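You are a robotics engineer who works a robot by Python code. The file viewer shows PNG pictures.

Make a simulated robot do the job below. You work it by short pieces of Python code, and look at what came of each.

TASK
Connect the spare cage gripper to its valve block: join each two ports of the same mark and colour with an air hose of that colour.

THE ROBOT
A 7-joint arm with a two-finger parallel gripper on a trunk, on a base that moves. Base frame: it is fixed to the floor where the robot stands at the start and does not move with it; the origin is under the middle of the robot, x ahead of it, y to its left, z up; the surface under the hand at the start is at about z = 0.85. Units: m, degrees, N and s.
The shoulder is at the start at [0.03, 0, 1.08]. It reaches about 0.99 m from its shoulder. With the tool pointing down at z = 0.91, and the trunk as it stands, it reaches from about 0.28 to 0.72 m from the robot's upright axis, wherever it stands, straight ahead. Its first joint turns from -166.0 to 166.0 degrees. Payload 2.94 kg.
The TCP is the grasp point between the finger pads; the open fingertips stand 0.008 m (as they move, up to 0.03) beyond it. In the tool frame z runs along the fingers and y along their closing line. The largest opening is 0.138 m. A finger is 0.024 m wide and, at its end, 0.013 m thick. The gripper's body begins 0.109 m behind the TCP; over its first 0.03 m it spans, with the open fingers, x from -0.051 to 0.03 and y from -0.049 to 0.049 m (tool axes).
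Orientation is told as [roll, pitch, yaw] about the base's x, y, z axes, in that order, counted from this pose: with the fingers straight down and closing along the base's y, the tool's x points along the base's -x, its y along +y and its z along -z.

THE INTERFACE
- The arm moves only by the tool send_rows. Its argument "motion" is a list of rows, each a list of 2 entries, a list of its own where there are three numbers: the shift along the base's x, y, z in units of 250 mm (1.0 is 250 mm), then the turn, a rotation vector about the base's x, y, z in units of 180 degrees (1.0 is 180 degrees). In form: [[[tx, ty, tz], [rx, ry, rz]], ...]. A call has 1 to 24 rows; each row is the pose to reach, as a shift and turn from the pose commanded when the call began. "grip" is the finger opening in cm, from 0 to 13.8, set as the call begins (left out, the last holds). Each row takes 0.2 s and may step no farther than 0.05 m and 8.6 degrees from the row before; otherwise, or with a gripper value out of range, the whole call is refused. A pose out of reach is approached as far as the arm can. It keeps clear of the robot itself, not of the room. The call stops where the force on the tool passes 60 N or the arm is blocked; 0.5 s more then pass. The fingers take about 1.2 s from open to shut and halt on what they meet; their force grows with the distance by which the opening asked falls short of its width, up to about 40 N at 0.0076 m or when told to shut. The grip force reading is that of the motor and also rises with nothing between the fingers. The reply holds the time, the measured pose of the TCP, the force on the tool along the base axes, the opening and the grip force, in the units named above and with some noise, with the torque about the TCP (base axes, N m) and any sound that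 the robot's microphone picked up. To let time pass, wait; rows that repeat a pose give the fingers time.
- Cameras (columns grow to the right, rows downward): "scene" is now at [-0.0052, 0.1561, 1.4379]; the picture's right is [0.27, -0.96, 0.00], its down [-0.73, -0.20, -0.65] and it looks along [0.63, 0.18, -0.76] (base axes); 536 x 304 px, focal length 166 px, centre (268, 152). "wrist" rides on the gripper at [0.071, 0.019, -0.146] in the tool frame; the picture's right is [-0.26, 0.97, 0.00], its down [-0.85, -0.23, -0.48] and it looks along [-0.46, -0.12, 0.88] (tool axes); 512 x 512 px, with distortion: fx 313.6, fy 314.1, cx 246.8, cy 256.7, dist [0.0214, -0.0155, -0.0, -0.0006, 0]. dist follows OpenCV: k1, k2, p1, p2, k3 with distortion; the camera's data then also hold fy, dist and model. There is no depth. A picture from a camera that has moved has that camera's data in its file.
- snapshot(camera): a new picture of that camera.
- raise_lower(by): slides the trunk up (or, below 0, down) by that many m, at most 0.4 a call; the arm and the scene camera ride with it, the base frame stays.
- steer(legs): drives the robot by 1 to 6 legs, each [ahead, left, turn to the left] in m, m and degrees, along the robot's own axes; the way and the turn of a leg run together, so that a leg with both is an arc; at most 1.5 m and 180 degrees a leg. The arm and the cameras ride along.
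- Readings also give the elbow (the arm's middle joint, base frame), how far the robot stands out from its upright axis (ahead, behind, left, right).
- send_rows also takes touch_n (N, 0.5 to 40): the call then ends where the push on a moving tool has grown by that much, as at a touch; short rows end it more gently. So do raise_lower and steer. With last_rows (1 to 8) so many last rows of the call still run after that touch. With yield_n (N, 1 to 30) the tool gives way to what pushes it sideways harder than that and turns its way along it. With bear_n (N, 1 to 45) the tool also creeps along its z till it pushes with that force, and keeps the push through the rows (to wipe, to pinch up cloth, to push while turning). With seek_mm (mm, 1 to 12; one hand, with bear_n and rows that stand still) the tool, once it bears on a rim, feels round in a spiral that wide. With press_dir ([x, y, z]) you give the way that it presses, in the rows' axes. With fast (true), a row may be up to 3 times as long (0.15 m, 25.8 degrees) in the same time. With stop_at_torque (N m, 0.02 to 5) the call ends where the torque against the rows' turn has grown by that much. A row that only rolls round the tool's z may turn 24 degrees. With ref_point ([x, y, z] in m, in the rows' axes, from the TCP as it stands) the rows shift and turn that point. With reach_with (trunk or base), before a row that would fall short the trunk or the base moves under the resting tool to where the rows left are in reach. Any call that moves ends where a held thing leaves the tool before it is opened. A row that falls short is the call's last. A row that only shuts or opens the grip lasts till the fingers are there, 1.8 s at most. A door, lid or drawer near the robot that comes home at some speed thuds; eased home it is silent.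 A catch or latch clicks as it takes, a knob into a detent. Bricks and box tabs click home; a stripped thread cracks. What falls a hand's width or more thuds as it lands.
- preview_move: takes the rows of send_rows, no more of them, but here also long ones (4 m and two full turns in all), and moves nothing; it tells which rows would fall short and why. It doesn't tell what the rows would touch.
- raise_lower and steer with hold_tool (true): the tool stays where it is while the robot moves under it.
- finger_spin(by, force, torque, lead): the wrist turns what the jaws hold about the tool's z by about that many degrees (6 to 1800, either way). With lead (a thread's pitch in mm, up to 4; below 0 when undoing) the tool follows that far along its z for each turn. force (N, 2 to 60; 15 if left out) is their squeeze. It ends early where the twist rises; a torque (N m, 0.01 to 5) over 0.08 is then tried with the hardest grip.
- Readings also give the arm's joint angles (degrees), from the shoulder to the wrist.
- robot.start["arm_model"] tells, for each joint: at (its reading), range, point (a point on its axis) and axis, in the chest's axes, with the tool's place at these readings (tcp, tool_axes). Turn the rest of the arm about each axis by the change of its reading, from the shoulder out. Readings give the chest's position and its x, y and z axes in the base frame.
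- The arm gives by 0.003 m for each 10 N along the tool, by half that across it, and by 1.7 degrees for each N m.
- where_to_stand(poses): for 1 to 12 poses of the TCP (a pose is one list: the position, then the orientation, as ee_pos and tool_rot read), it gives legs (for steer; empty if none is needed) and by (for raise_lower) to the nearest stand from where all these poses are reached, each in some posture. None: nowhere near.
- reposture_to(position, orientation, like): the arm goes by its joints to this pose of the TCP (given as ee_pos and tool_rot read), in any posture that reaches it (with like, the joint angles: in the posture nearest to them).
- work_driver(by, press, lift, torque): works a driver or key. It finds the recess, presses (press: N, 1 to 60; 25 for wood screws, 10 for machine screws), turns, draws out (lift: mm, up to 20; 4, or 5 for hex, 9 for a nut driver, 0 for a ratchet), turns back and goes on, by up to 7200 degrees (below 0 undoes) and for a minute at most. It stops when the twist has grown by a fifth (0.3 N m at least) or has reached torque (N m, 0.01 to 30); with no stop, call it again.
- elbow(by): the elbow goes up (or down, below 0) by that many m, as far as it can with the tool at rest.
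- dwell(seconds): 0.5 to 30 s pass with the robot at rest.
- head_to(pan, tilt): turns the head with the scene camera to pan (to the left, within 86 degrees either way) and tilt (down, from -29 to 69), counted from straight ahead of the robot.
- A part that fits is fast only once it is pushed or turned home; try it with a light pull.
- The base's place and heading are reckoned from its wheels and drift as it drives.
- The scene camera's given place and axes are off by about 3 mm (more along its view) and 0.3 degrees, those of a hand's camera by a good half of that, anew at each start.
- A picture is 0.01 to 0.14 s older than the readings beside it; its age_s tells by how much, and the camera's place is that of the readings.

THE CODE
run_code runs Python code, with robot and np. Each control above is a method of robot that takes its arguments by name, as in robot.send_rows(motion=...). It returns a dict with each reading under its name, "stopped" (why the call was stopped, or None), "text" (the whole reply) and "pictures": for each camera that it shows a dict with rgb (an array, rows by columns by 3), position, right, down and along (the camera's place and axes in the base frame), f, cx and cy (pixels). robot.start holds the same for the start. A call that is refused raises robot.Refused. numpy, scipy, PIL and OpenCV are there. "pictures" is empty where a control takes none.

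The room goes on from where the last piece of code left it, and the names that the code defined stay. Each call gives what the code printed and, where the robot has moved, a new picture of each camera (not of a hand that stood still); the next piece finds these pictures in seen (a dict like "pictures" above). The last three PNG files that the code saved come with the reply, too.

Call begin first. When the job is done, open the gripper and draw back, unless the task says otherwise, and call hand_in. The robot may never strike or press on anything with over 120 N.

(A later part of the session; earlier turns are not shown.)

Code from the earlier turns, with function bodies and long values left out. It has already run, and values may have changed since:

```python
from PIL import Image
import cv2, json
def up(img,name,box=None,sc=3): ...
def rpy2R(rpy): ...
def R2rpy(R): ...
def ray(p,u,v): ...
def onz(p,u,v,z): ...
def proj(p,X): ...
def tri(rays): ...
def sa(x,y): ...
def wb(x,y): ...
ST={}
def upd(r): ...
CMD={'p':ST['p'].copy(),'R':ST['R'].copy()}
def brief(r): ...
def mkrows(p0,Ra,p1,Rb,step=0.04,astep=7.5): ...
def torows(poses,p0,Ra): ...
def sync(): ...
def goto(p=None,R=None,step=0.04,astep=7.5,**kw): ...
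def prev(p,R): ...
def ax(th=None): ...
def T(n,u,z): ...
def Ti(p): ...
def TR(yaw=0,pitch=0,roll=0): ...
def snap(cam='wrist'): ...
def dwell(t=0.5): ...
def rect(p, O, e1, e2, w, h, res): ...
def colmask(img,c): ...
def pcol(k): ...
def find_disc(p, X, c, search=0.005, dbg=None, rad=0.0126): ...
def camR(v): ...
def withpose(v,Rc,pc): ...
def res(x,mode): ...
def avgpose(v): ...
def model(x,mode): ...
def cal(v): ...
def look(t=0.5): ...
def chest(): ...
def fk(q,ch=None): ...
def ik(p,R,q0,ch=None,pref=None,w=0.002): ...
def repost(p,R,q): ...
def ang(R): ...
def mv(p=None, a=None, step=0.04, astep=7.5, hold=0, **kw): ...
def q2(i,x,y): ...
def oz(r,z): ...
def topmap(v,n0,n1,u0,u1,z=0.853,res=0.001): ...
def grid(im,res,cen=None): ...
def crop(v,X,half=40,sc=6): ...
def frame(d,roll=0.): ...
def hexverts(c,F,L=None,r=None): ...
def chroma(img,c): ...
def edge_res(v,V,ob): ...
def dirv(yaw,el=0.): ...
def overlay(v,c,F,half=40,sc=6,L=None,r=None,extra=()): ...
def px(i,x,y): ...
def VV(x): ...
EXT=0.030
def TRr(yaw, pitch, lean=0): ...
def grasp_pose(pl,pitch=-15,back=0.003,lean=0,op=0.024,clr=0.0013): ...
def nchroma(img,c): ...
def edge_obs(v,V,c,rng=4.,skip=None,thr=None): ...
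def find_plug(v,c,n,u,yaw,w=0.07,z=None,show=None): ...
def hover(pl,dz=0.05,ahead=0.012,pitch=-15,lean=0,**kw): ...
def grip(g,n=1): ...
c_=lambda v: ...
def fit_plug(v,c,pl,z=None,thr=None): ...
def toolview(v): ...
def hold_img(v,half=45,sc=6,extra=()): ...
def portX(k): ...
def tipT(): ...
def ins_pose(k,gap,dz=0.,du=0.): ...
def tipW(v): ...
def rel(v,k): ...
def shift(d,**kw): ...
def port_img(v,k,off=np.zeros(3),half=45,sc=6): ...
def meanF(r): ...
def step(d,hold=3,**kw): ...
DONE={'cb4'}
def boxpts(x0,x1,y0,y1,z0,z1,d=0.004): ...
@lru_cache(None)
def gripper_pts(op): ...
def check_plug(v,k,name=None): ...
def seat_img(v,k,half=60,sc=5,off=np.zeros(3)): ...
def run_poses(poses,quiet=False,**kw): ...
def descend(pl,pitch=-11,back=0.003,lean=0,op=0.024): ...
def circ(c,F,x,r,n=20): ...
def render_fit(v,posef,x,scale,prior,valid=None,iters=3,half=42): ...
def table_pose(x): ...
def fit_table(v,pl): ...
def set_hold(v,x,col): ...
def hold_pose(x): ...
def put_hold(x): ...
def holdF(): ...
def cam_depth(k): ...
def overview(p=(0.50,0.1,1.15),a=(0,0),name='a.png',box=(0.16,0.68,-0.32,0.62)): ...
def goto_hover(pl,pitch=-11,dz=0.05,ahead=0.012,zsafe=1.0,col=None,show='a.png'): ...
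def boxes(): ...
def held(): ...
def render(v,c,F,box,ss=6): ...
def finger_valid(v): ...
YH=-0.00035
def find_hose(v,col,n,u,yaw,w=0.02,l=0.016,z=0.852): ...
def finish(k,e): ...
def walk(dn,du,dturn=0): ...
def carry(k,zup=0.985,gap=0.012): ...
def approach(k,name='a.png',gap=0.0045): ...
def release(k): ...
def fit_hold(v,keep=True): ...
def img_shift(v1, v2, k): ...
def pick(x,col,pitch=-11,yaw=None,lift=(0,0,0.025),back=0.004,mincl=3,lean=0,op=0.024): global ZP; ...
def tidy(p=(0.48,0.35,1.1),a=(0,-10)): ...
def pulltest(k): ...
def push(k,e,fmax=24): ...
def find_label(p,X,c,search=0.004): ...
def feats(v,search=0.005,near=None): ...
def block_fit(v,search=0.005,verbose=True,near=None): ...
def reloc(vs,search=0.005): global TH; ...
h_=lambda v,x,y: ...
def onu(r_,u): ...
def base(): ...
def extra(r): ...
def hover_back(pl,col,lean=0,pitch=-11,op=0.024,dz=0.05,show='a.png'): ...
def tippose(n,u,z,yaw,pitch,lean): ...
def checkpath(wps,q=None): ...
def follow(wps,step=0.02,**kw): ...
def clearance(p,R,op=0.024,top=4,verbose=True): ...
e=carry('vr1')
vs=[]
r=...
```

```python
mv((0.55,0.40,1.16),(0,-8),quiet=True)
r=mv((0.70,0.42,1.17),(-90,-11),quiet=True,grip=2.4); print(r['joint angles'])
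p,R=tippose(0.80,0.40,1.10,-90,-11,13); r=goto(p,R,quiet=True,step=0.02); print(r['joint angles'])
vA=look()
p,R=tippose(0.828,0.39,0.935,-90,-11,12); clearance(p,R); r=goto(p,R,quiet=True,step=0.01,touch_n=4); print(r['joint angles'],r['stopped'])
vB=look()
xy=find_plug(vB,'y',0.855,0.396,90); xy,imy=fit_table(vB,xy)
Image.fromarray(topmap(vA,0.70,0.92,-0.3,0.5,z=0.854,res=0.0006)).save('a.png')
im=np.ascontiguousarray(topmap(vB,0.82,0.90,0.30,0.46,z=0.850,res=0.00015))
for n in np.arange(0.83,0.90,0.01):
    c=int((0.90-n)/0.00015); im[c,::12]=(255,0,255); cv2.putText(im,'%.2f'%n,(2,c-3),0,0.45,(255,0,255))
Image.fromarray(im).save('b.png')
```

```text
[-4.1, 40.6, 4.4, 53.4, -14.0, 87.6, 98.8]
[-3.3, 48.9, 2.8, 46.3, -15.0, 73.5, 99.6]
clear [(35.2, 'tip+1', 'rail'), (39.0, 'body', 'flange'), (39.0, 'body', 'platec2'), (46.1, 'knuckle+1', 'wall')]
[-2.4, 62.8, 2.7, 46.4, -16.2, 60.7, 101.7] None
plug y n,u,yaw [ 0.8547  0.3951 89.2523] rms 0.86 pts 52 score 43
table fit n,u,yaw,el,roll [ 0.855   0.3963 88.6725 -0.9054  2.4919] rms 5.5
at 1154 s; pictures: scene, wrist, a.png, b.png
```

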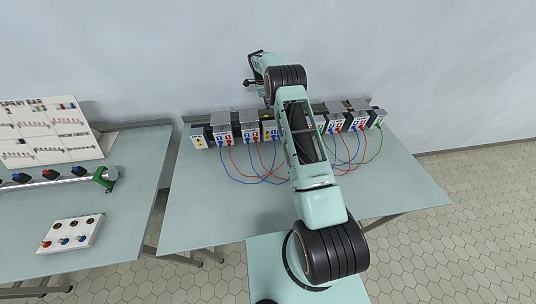

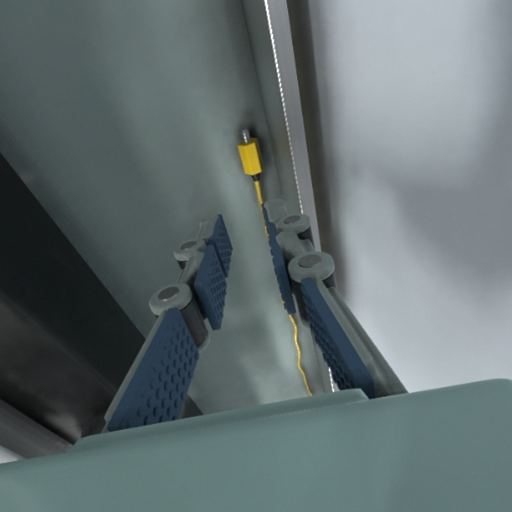

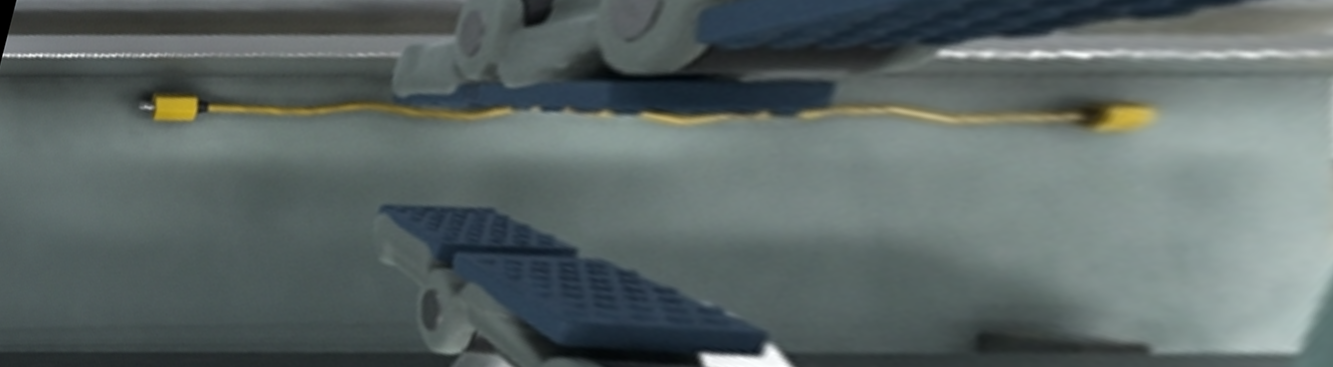

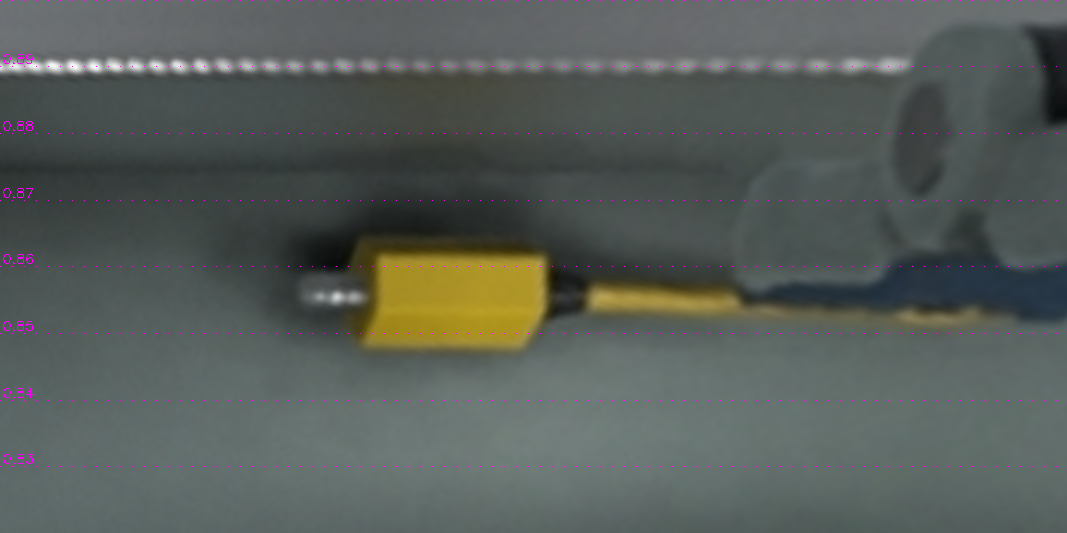

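```python
r=grip(1.7); op=r['opening']; print(op,YH)
LEAN=14; l=np.radians(LEAN)
def hookpose(nF,u,zF,lean=LEAN,pitch=-2,op=0.017):
    R=TRr(-90,pitch,lean); s=np.sign(Ti(R[:,1])[0]); 
    c=T(nF,u,zF)-R[:,1]*(s*op/2+YH)
    return c-R[:,2]*EXT,R
pH,RH=hookpose(0.8612,0.394,0.8575,op=op)
for h in (0.06,0.03,0.012,0): clearance(pH-RH[:,2]*h,RH,op,top=5)
r=goto(pH-RH[:,2]*0.06,RH,step=0.01,astep=3,quiet=True,touch_n=3); print(r['stopped'],r['joint angles'])
r=goto(pH-RH[:,2]*0.012,RH,step=0.005,quiet=True,touch_n=2.5); print(r['stopped'],r['force'],Ti(ST['p']-(pH-RH[:,2]*0.012))*1000)
v=look(); x=find_plug(v,'y',0.855,0.396,89)
up(v['rgb'],'a.png',(180,150,330,290),7)
```

```text
0.0164 -0.00035
clear [(14.8, 'body', 'flange'), (15.2, 'tip+1', 'rail'), (38.4, 'tip-1', 'rail'), (40.6, 'knuckle+1', 'wall'), (42.1, 'tip+1', 'wall')]
clear [(2.8, 'tip+1', 'rail'), (13.5, 'knuckle+1', 'rail'), (14.8, 'body', 'flange'), (30.8, 'tip-1', 'rail'), (33.3, 'knuckle+1', 'wall')]
clear [(-3.0, 'knuckle+1', 'rail'), (-1.5, 'tip+1', 'rail'), (14.9, 'body', 'flange'), (26.5, 'tip-1', 'rail'), (29.0, 'knuckle+1', 'wall')]
clear [(-5.9, 'knuckle+1', 'rail'), (-4.4, 'tip+1', 'rail'), (14.8, 'body', 'flange'), (23.6, 'tip-1', 'rail'), (25.0, 'wrist', 'flange')]
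None [3.3, 63.7, 8.0, 48.1, -11.4, 55.0, 95.7]
None [0.1, 0.4, -0.9] [ 0.9943 -1.2734  0.7715]
plug y n,u,yaw [ 0.854   0.3968 84.1576] rms 1.11 pts 62 score 33
at 1159 s; pictures: scene, wrist, a.png
```

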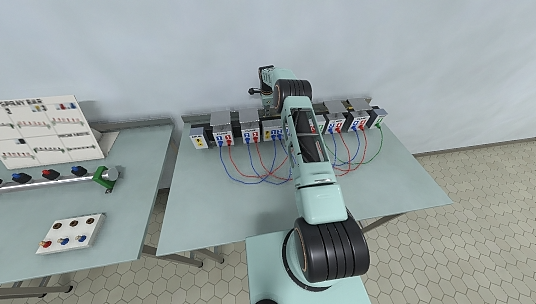

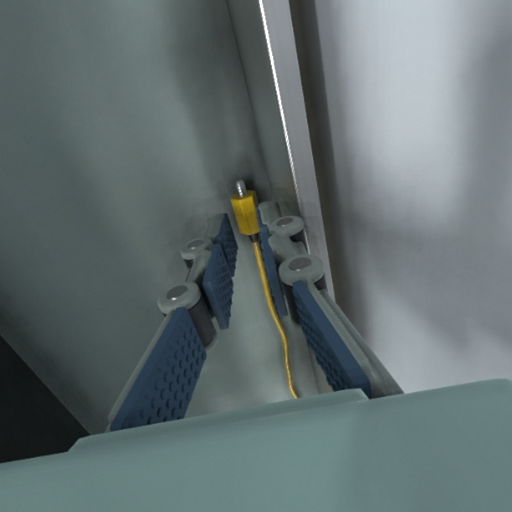

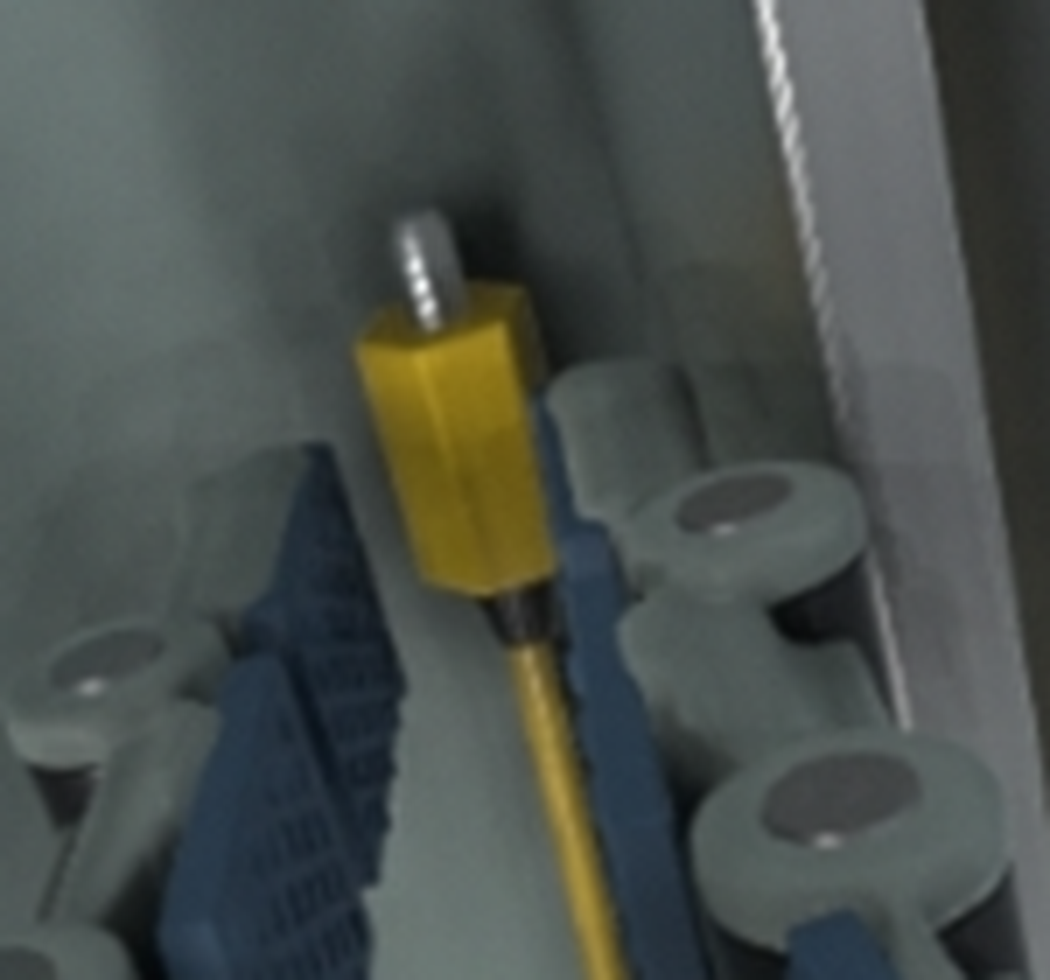

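```python
r=goto(pH+RH[:,2]*0.002-T(0.0005,0,0),RH,step=0.001,quiet=True,touch_n=2.5); st=r['stopped']; r=dwell()
print(st,'F',meanF(r),'err',Ti(ST['p']-pH)*1000,r['opening'])
v=look(0); up(v['rgb'],'a.png',(180,150,330,290),7)
```

```text
None F [ 0.5045 -0.077   1.63  ] err [ 0.8354 -0.3655 -0.3921] 0.0168
at 1162 s; pictures: scene, wrist, a.png
```

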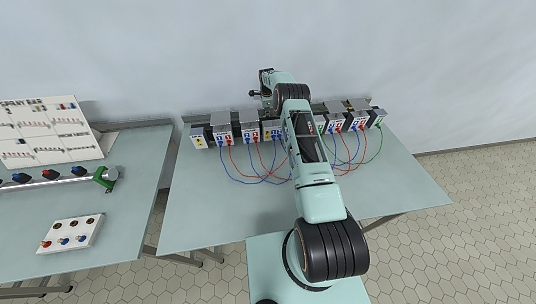

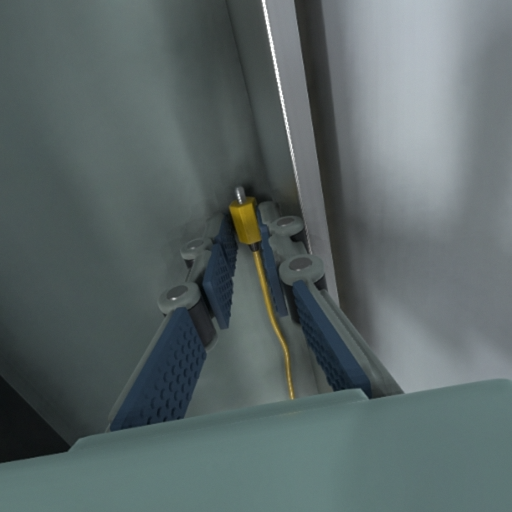

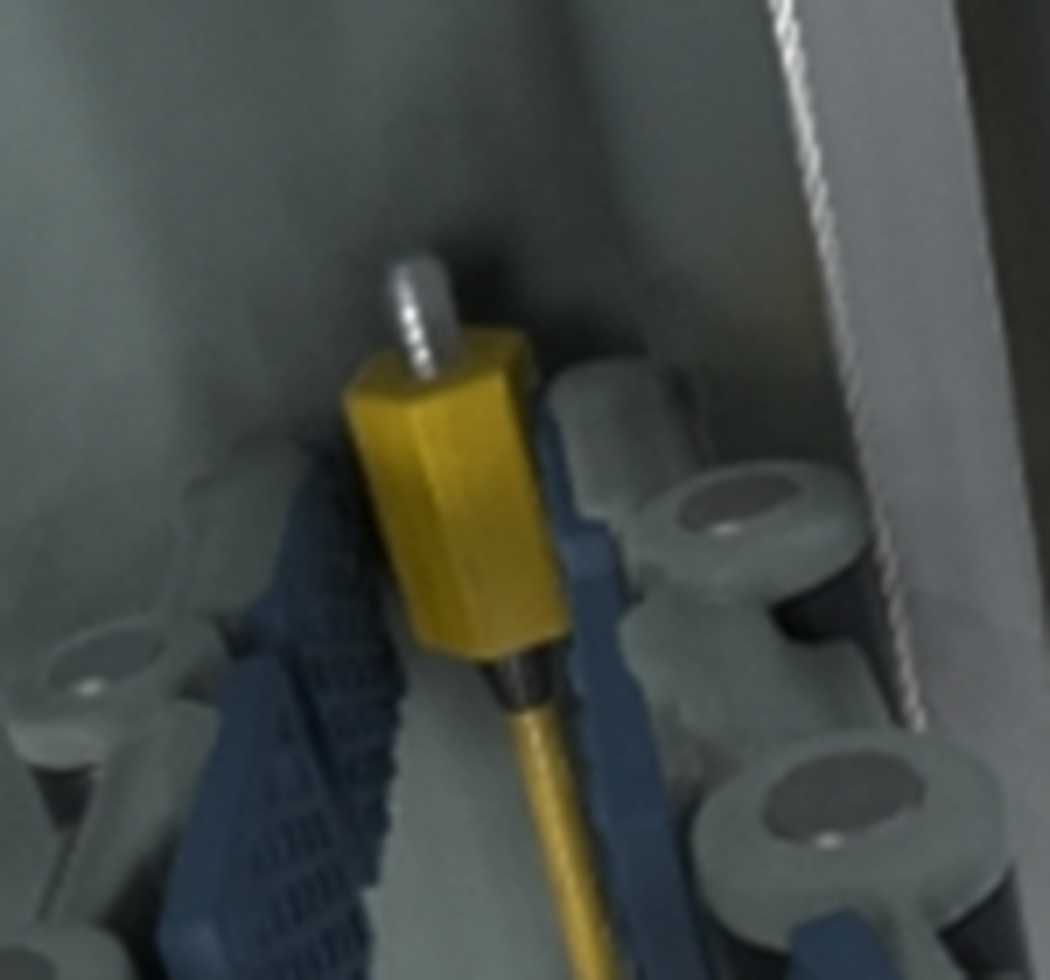

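```python
op=0.0168
path=[(0.848,11.5,-3),(0.840,9,-4),(0.829,6.5,-6)]
for n,le,pi in path:
    p,R=grasp_pose([n,0.394,-90],pi,0,le,op,0.0006); print(n,le,end=' '); clearance(p,R,op,top=3); print(ik(p,R,np.array(ST['r']['joint angles']))[0].round(0))
goto(CMD['p']+[0,0,0.0015],quiet=True)
for n,le,pi in path:
    p,R=grasp_pose([n,0.394,-90],pi,0,le,op,0.0006)
    if clearance(p,R,op,verbose=False)<1 and n<0.845: raise Exception('clear')
    r=goto(p,R,step=0.003,astep=1,quiet=True,touch_n=4); print(n,r['stopped'],r['force'],Ti(ST['p']-p)*1000)
    if r['stopped']: break
v=look(); up(v['rgb'],'a.png',(180,150,330,290),7)
```

```text
0.848 11.5 clear [(-2.4, 'knuckle+1', 'rail'), (0.4, 'tip+1', 'rail'), (19.5, 'body', 'flange')]
[  2.  75.   7.  35. -12.  59.  95.]
0.84 9 clear [(4.0, 'knuckle+1', 'rail'), (8.2, 'tip+1', 'rail'), (22.2, 'body', 'flange')]
[  1.  77.   7.  31. -12.  64.  95.]
0.829 6.5 clear [(13.6, 'knuckle+1', 'rail'), (19.2, 'tip+1', 'rail'), (25.0, 'body', 'flange')]
[  0.  78.   7.  29. -14.  68.  96.]
0.848 None [2.3, -0.3, 2.3] [ 0.7121 -0.7988  1.2588]
0.84 None [0.8, 0.1, 2.9] [ 1.4249 -1.0868  0.2364]
0.829 None [0.1, 0.8, 1.0] [-0.002  -1.4007  1.3269]
at 1167 s; pictures: scene, wrist, a.png
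```

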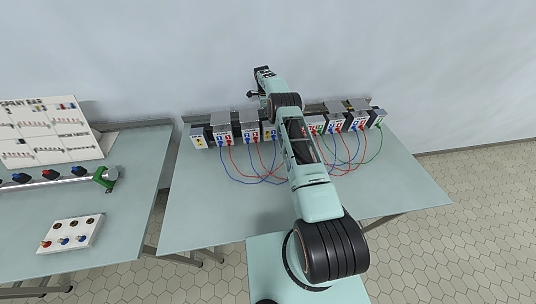

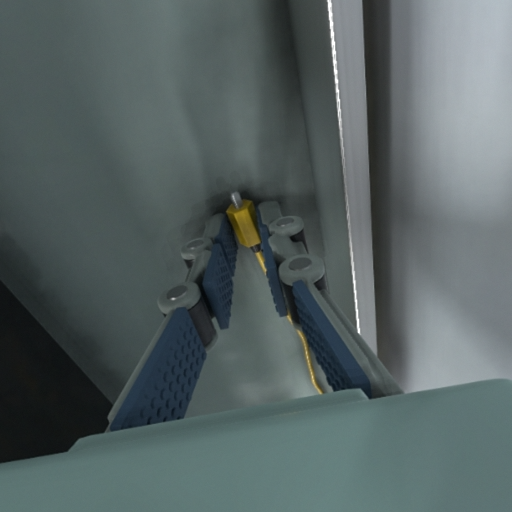

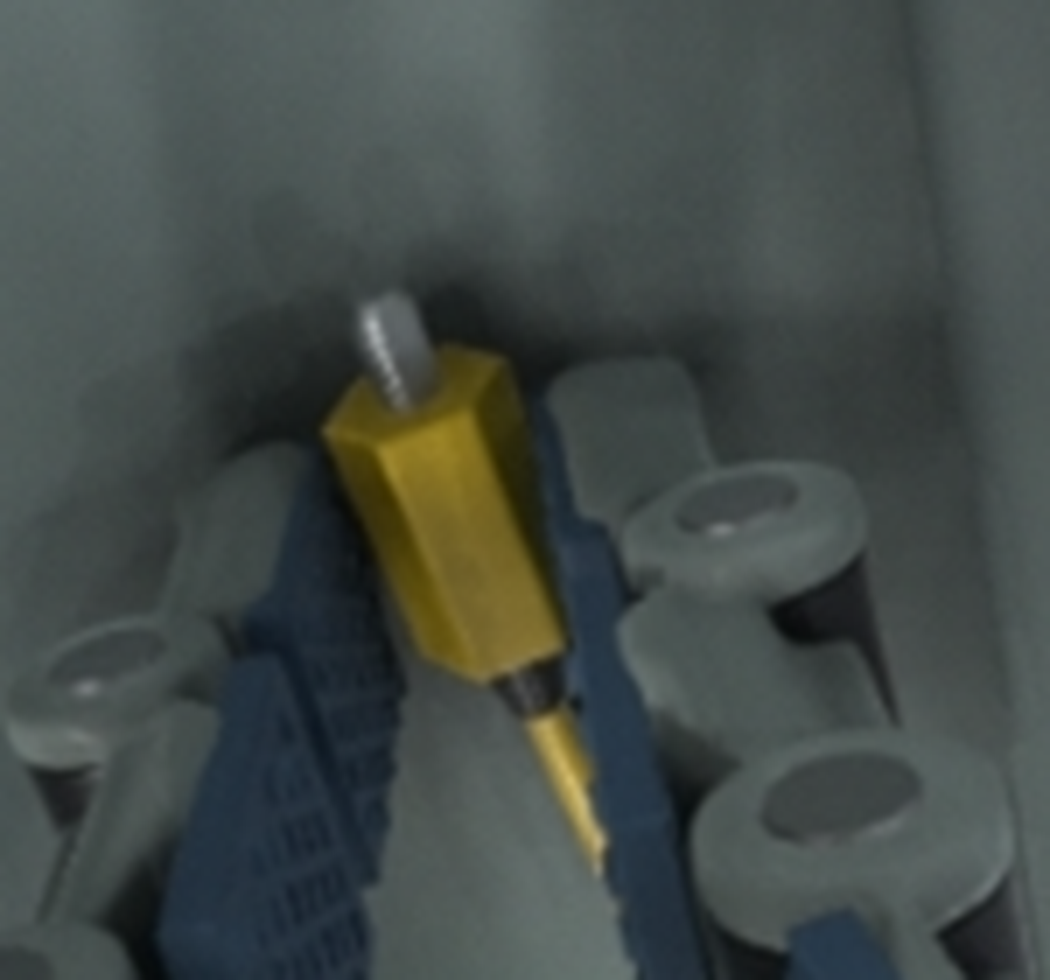

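```python
r=grip(1.2); print(r['opening'],r['finger_force'])
p,R=grasp_pose([0.829,0.394,-90],-6,0,6.5,op,0.003); r=goto(p,R,step=0.003,quiet=True)
for n,u,le in ((0.815,0.44,6),(0.799,0.51,5)):
    p,R=grasp_pose([n,u,-90],-6,0,le,op,0.003)
    if clearance(p,R,op,top=3)<3: raise Exception('clear')
    r=goto(p,R,step=0.005,astep=1,quiet=True,touch_n=4); print(n,r['stopped'],r['force'],r['opening'])
    if r['stopped']: break
v=look(); up(v['rgb'],'a.png',(180,150,330,290),7)
```

```text
0.0156 16.3
clear [(20.3, 'body', 'platec2'), (27.5, 'knuckle+1', 'rail'), (33.4, 'tip+1', 'rail')]
0.815 None [-0.4, 0.7, -0.4] 0.0156
clear [(7.5, 'body', 'platec2'), (27.9, 'body', 'beam'), (27.9, 'prox-1', 'platec2')]
0.799 None [0.2, -0.4, 0.3] 0.0156
at 1174 s; pictures: scene, wrist, a.png
```

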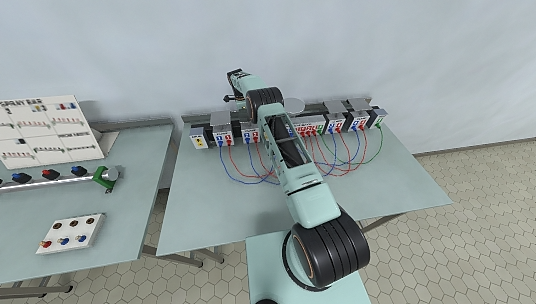

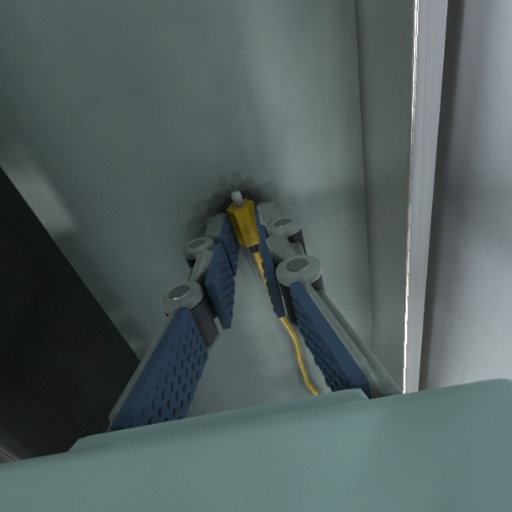

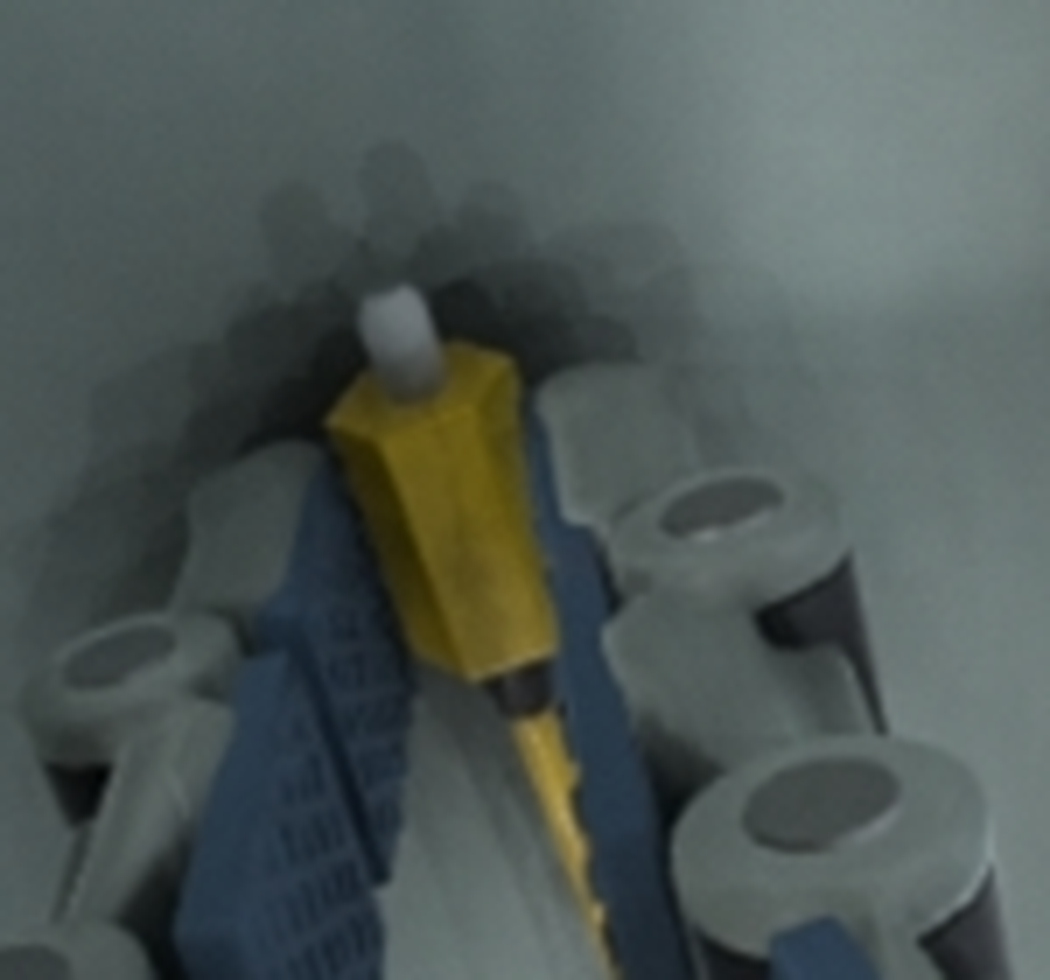

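```python
r=goto(CMD['p']-[0,0,0.006],step=0.001,quiet=True,touch_n=2.5); print(r['stopped'])
r=grip(2.4)
goto(CMD['p']+[0,0,0.02],step=0.005,quiet=True)
p,R=tippose(0.795,0.51,0.96,-90,-8,5); clearance(p,R); r=goto(p,R,step=0.015,quiet=True,touch_n=4); print(r['stopped'])
v=look(); xy=find_plug(v,'y',0.799,0.515,90)
p,R=tippose(0.775,0.50,1.09,-90,-11,8); clearance(p,R); r=goto(p,R,step=0.02,quiet=True)
r=mv((0.68,0.47,1.17),(-90,-11),quiet=True)
r=mv((0.68,0.47,1.17),(90,-11),quiet=True); print(r['joint angles'])
p,R=grasp_pose(xy,-11,0.004,0,0.024,0); clearance(p,R)
for h in (0.15,0.05,0): print(h,ik(p+[0,0,h],R,np.array([0,60,0,40,0,70,-90.])))
print(robot.preview_move(motion=torows([(p+T(-0.01,0,0.15),R)]+[(p+[0,0,h]+dirv(90)*d,R) for h,d in ((0.05,0.012),(0,0),(-0.005,0))],CMD['p'],CMD['R']))['text'])
```

```text
stopped in row 6: the force on the tool changed by as much as was asked; the commanded pose now lies on the row's line, as far along as the tool got
clear [(26.7, 'prox-1', 'platec2'), (29.1, 'knuckle-1', 'platec2'), (45.6, 'tip-1', 'platec2'), (47.6, 'knuckle-1', 'beam')]
None
plug y n,u,yaw [ 0.799   0.5107 92.7138] rms 0.85 pts 41 score 34
clear [(62.4, 'tip-1', 'platec2'), (85.6, 'knuckle-1', 'platec2'), (87.2, 'tip+1', 'platec2'), (95.0, 'body', 'wall')]
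[20.7, 40.2, 41.7, 62.5, -14.9, 82.4, -75.1]
clear [(21.9, 'body', 'platec2'), (24.3, 'cam', 'flange'), (35.5, 'knuckle-1', 'rail'), (39.1, 'prox+1', 'platec2')]
0.15 (array([ -3.2824,  74.6322,   1.7329,  11.0256,   9.366 ,  93.0784, -87.7686]), np.float64(0.005311231338695727), np.float64(0.9094322860035275))
0.05 (array([ -3.1467,  80.0676,   2.2465,  16.2359,   8.8449,  83.5132, -89.6451]), np.float64(5.1077846454907105e-06), np.float64(0.0009018686143872154))
0 (array([ -3.1461,  84.2197,   2.2869,  15.9711,   8.8703,  79.6981, -90.3962]), np.float64(5.420200484633807e-06), np.float64(0.0009501330174584553))
every row is in reach
at 1191 s; pictures: scene, wrist
```

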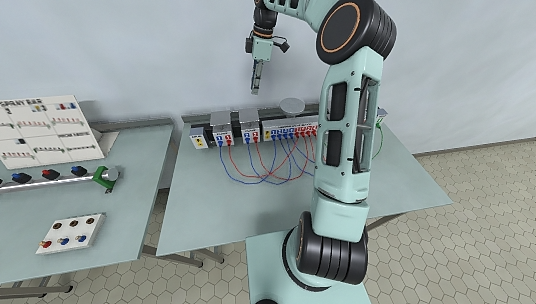

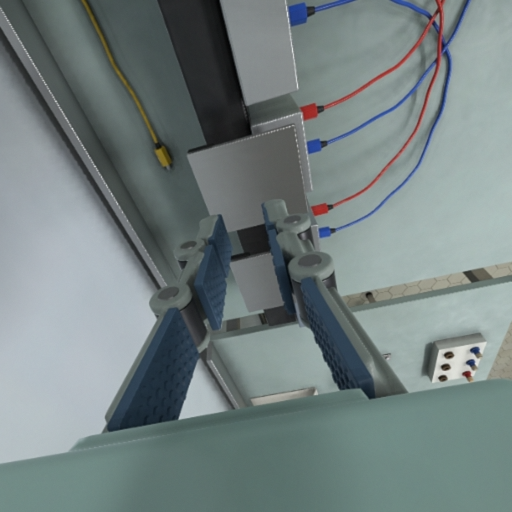

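```python
r=upd(robot.elbow(by=0.06)); print(r['joint angles'],r['elbow'])
p,R=tippose(0.775,0.51,1.09,90,-11,-6); r=goto(p,R,step=0.02,quiet=True); print(r['joint angles'])
p,R=grasp_pose(xy,-11,0.004,0,0.024,0); p=p+dirv(90)*0.012
p1,R1=grasp_pose(xy,-11,0.004,-2,0.024,0); p1=p1+dirv(90)*0.012+T(-0.012,0,0.15); print(clearance(p1,R1))
r=goto(p1,R1,step=0.02,quiet=True); print(r['joint angles'])
r=goto(p+[0,0,0.05],R,step=0.01,quiet=True,touch_n=4); print(r['joint angles'],r['stopped'],r['force'])
v=look(); x=find_plug(v,'y',*xy); x,im=fit_table(v,x)
Image.fromarray(np.hstack([np.vstack([im,np.zeros((92,840,3),np.uint8)]),v['rgb']])).save('a.png')
p,R=grasp_pose(x,-11,0.004,0,0.024,0); clearance(p,R)
```

```text
[8.2, 35.8, 16.9, 62.6, 1.2, 81.2, -84.1] [0.251, 0.4302, 1.4442]
[2.0, 51.4, 15.9, 43.2, -2.3, 78.8, -82.7]
clear [(26.9, 'knuckle+1', 'platec2'), (35.3, 'tip+1', 'platec2'), (57.4, 'tip+1', 'beam'), (60.3, 'prox+1', 'platec2')]
26.9
[-0.1, 64.0, 15.6, 32.9, -3.2, 81.0, -85.3]
[-1.3, 77.2, 15.2, 22.8, -3.6, 79.4, -87.1] None [-0.4, -0.3, 0.0]
plug y n,u,yaw [ 0.8001  0.5125 91.7414] rms 0.88 pts 52 score 43
table fit n,u,yaw,el,roll [ 0.8002  0.5123 92.5828  2.6722  0.2165] rms 4.1
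clear [(23.2, 'body', 'platec2'), (26.2, 'cam', 'flange'), (34.3, 'knuckle-1', 'rail'), (40.0, 'prox-1', 'rail')]
at 1200 s; pictures: scene, wrist, a.png
```

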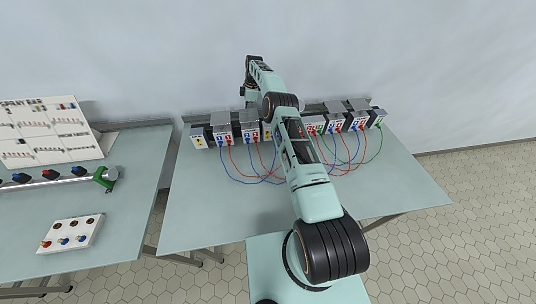

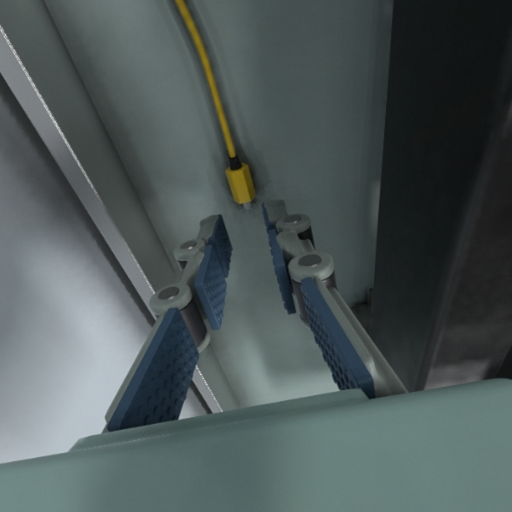

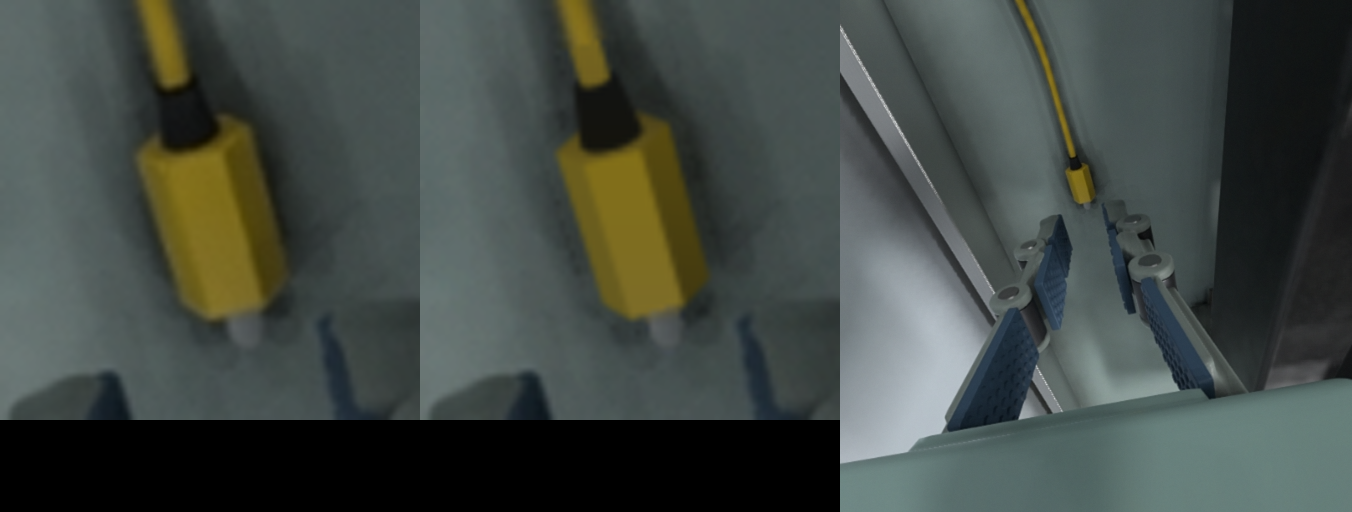

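```python
v2=pick(x,'y',lean=0,lift=(0,0,0.025))
W=[(0.795,0.51,0.96,90,-11,-3),(0.795,0.50,1.05,90,-11,-13),(0.795,0.49,1.22,90,-11,-35),(0.795,0.50,1.42,90,-11,-58),(0.795,0.55,1.66,90,-11,-80),(0.66,0.52,1.66,90,-11,-68)]
checkpath(W)
```

```text
clear [(23.2, 'body', 'platec2'), (26.2, 'cam', 'flange')]
in hand [-3.8611  0.2955 30.7299] tilt 8.8 yaw off -0.1
corr mm [-0.6107 -0.2215  0.    ] touch True dz mm 0.2 F [-0.417  -0.1028  0.45  ]
pre-close [ 0.7996  0.5117 92.7378  2.6282  0.1569] rms 4.4
in hand [-4.5788 -0.812  26.0024] tilt 8.7 yaw off -0.0
open 0.0159 39.9 F [-0.1621 -0.1011  0.55  ]
hold fit mm [-4.6228 -0.2916 26.176 ] tilt 10.1 roll -1 rms 5.2 open 0.0159
(0.795, 0.51, 0.96, 90, -11, -3) [  1.  66.  15.  37.  -3.  74. -84.] 0.0 0.0 elbow [0.43 0.41 1.29] cl 29.3
(0.795, 0.5, 1.05, 90, -11, -13) [  4.  49.  15.  56.  -2.  62. -85.] 0.0 0.0 elbow [0.38 0.39 1.39] cl 51.8
(0.795, 0.49, 1.22, 90, -11, -35) [  8.  26.  16.  74.   2.  45. -89.] 0.0 0.0 elbow [0.28 0.39 1.49] cl 88.2
(0.795, 0.5, 1.42, 90, -11, -58) [  8.  12.  16.  75.   4.  35. -91.] 0.0 0.0 elbow [0.2  0.4  1.52] cl 93.5
(0.795, 0.55, 1.66, 90, -11, -80) [ -4.  16.  14.  45. -11.  39. -82.] 0.0 0.0 elbow [0.22 0.42 1.51] cl 100.5
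(0.66, 0.52, 1.66, 90, -11, -68) [  2.   1.  14.  52.  -1.  58. -85.] 0.0 0.0 elbow [0.13 0.41 1.53] cl 231.5
every row is in reach
at 1209 s; pictures: scene, wrist, b.png
```

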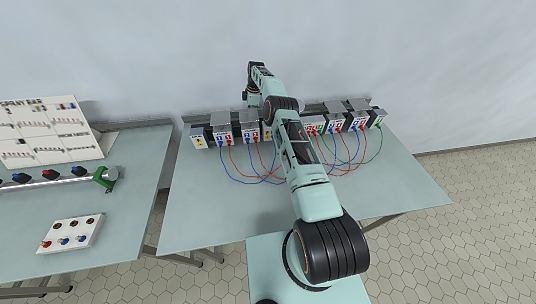

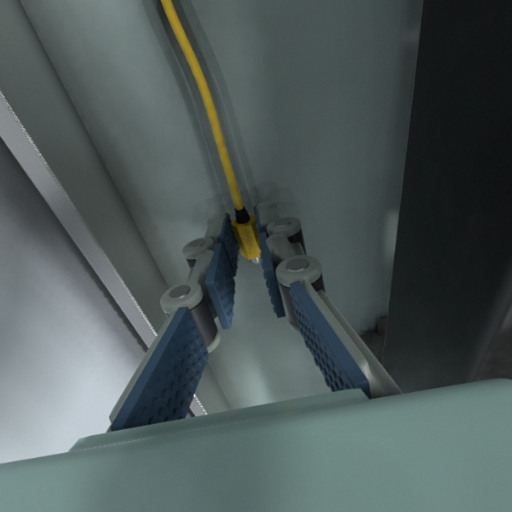

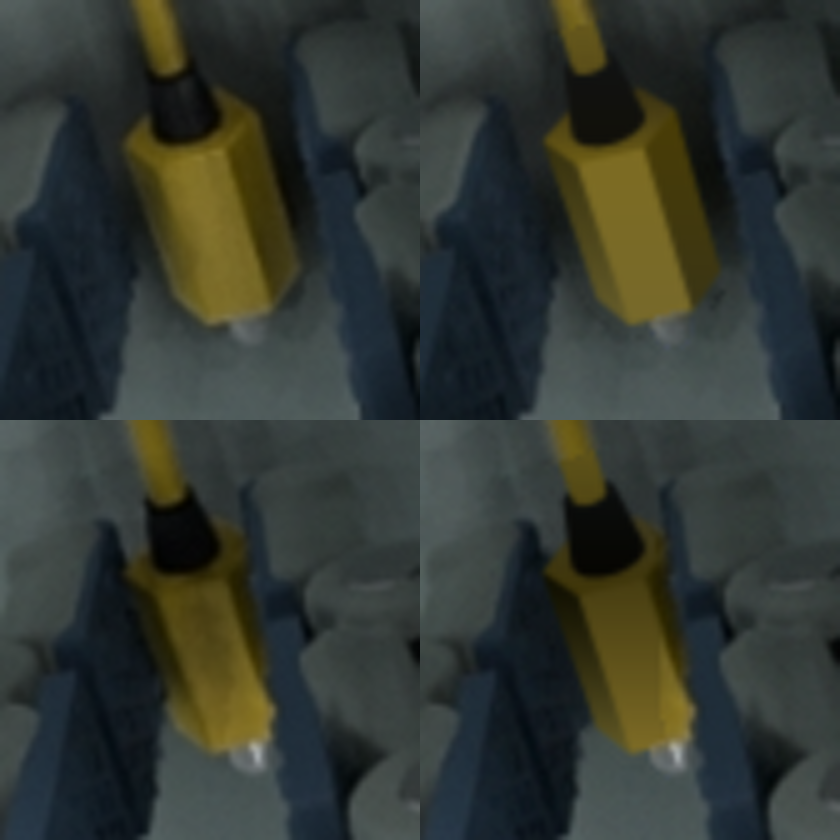

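```python
follow(W[:3],touch_n=3.5); held()
follow(W[3:5],touch_n=4); held(); dwell(1.5)
s=snap('scene'); up(s['rgb'],'a.png',(170,0,400,160),5)
```

```text
(0.795, 0.51, 0.96, 90, -11, -3) F [-0.4, 0.3, -0.2] open 0.0159 q [0.7, 66.1, 15.0, 36.0, -3.2, 74.9, -84.1]
(0.795, 0.5, 1.05, 90, -11, -13) F [-0.5, 0.2, 0.1] open 0.0159 q [4.2, 49.1, 16.1, 55.5, -2.8, 62.8, -84.3]
(0.795, 0.49, 1.22, 90, -11, -35) F [-0.3, 0.4, 0.1] open 0.0159 q [9.4, 26.4, 19.0, 73.5, -1.2, 46.1, -87.1]
(0.795, 0.5, 1.42, 90, -11, -58) F [0.1, 0.2, 1.1] open 0.0159 q [11.5, 12.6, 20.9, 74.2, 0.5, 35.7, -88.9]
(0.795, 0.55, 1.66, 90, -11, -80) F [-0.8, 0.1, -0.5] open 0.0159 q [-1.0, 16.5, 18.7, 45.0, -14.7, 39.5, -80.1]
at 1244 s; pictures: scene, wrist, a.png
```

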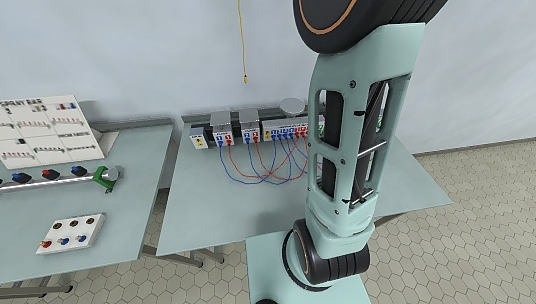

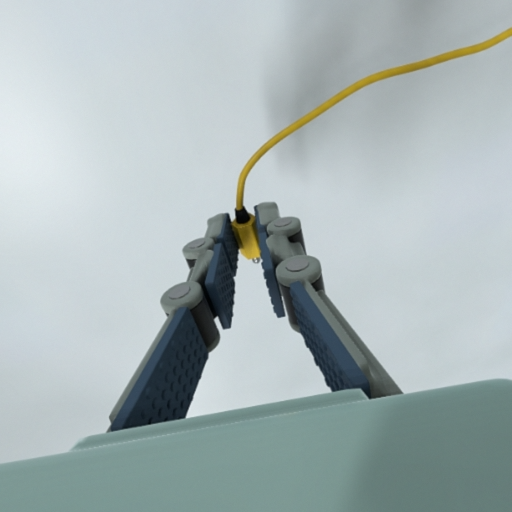

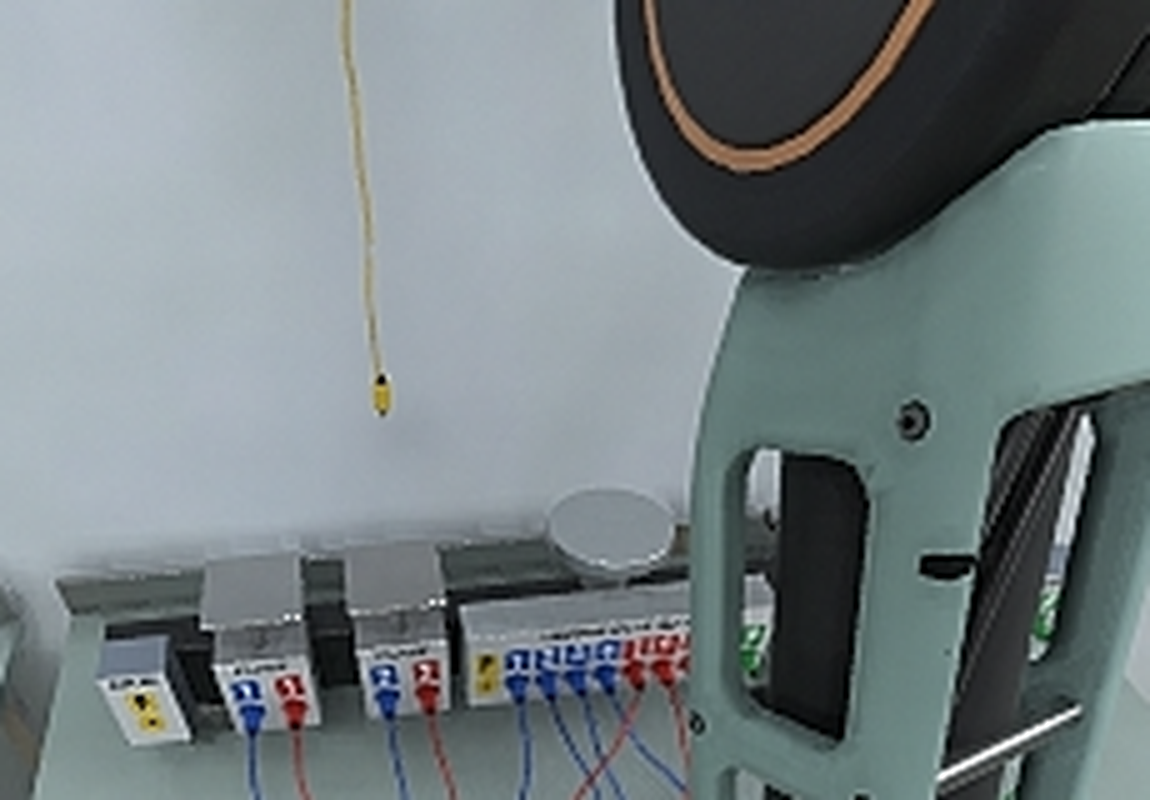

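```python
follow(W[5:]); held()
walk(-0.15,0); held()
walk(0,0.20); held()
W2=[(0.40,0.53,1.60,90,-11,-52),(0.31,0.46,1.44,90,-11,-25),(0.31,0.53,1.36,90,-11,-15),(0.31,0.67,1.24,90,-11,-5),(0.32,0.78,1.10,90,-11,0),(0.34,0.83,0.99,90,-11,0)]
checkpath(W2)
```

```text
(0.66, 0.52, 1.66, 90, -11, -68) F [0.6, -0.2, -0.4] open 0.0159 q [6.2, 1.1, 18.6, 52.0, -1.6, 58.8, -84.5]
t 1248.0 pos [0.3749 0.5985 1.6708] rot [-68.2, -4.2, 111.0] F [0.2, 0.1, 0.2] T [-0.03, 0.02, 0.0] open 0.0159 ff 40.1 stop None
   | stops so far: 1
base n,u [-0.0888  0.405 ] heading 11.6 chest z 1.1732
t 1250.5 pos [0.3366 0.7952 1.6701] rot [-68.0, -4.2, 111.1] F [-0.7, 0.1, -0.7] T [0.0, 0.01, 0.03] open 0.0159 ff 39.9 stop None
   | stops so far: 1
base n,u [-0.0887  0.6007] heading 11.5 chest z 1.1743
(0.4, 0.53, 1.6, 90, -11, -52) [  45.   -4.   13.   55.   35.   87. -115.] 0.0 0.0 elbow [-0.05  0.6   1.54] cl 486.9
(0.31, 0.46, 1.44, 90, -11, -25) [  53.   -4.   12.   70.   26.  101. -125.] 0.0 0.0 elbow [-0.05  0.6   1.54] cl 514.7
(0.31, 0.53, 1.36, 90, -11, -15) [  41.   -8.   14.   85.   18.   94. -115.] 0.0 0.0 elbow [-0.07  0.62  1.54] cl 448.5
(0.31, 0.67, 1.24, 90, -11, -5) [ 17.  -7.  17. 102.  13.  80. -92.] 0.0 0.0 elbow [-0.07  0.61  1.54] cl 365.0
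(0.32, 0.78, 1.1, 90, -11, 0) [ -0.   6.  18. 112.  10.  59. -76.] 0.0 0.0 elbow [0.01 0.61 1.53] cl 295.8
(0.34, 0.83, 0.99, 90, -11, 0) [ -8.  21.  18. 113.   6.  43. -69.] 0.0 0.0 elbow [0.1  0.63 1.5 ] cl 249.4
every row is in reach
at 1251 s; pictures: scene, wrist
```

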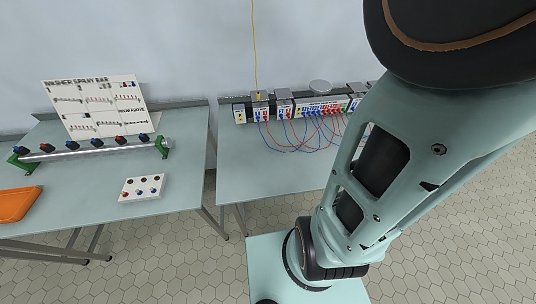

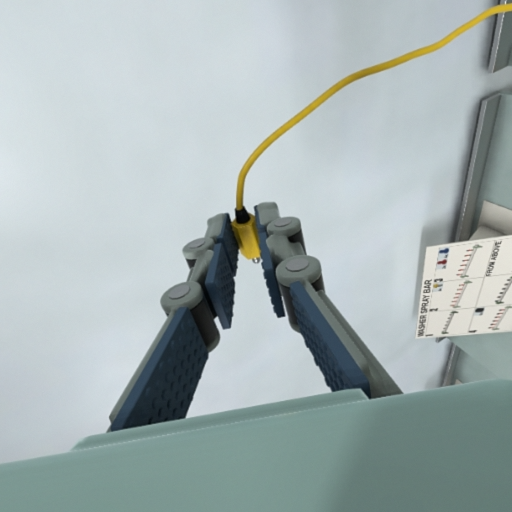

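```python
follow(W2[:2]); held(); dwell(1.5)
follow(W2[2:],step=0.015); held(); dwell(1)
s=snap('scene'); up(s['rgb'],'a.png',(170,70,420,230),5)
r=mv((0.44,0.79,1.0),(30,-11),step=0.02,astep=5,quiet=True); held(); print(r['joint angles'])
r=upd(robot.elbow(by=0.08)); print(r['joint angles'],r['elbow'],r['stopped']); held()
vs=[]
for u in (0.72,0.60):
    r=mv((0.52,u,1.01),(0,-14),step=0.02,astep=5,quiet=True); held(); vs.append(look()); print(r['joint angles'],r['elbow'])
reloc(vs,search=0.007)
reloc(vs)
```

```text
(0.4, 0.53, 1.6, 90, -11, -52) F [0.0, 0.1, 0.1] open 0.0159 q [-36.6, -8.7, -51.1, 56.1, 17.1, 81.7, -106.6]
(0.31, 0.46, 1.44, 90, -11, -25) F [0.0, -0.4, -0.7] open 0.0159 q [-32.7, -10.4, -57.9, 70.8, 11.9, 96.5, -114.8]
(0.31, 0.53, 1.36, 90, -11, -15) F [0.0, -0.2, -0.1] open 0.0159 q [-32.2, -12.1, -44.7, 85.1, 5.5, 91.2, -102.7]
(0.31, 0.67, 1.24, 90, -11, -5) F [-0.2, 0.2, -1.3] open 0.0159 q [-36.0, -7.9, -31.0, 102.5, 6.7, 78.2, -85.5]
(0.32, 0.78, 1.1, 90, -11, 0) F [0.0, 0.4, -0.7] open 0.0159 q [-46.8, 7.1, -32.1, 111.6, 16.4, 60.2, -82.2]
(0.34, 0.83, 0.99, 90, -11, 0) F [-0.9, 0.0, 0.2] open 0.0159 q [-45.8, 22.1, -27.5, 113.0, 28.3, 46.5, -88.5]
[-50.4, 34.4, -41.0, 103.8, 36.4, 43.2, -38.1]
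[-36.1, 29.7, -21.6, 103.7, 20.1, 38.9, -26.0] [-0.0254, 0.7239, 1.4704] None
[-34.6, 37.1, -31.1, 93.5, 23.1, 41.6, -3.8] [0.0053, 0.7433, 1.4421]
[-20.1, 34.3, -28.1, 96.9, 24.6, 40.1, -18.4] [0.0318, 0.6845, 1.4561]
10 obs ['cP', 'cb1', 'cb2', 'cr2', 'vP', 'vb1', 'vb2'] rms 0.25 dn,du,dz mm [0.3646 3.1152 0.2185] dyaw 0.21508540853642688
TH 11.141115638545182 {'n': 0.6183756849517786, 'z': np.float64(0.9250507168698799)} du 0.002929893729739147
10 obs ['cP', 'cb1', 'cb2', 'cr2', 'vP', 'vb1', 'vb2'] rms 0.25 dn,du,dz mm [-0.0039 -0.0087  0.0096] dyaw 0.003391204166156408
TH 11.144506842711339 {'n': 0.6184030937334155, 'z': np.float64(0.9250602709315869)} du 0.002884555304361769
at 1282 s; pictures: scene, wrist, a.png
```

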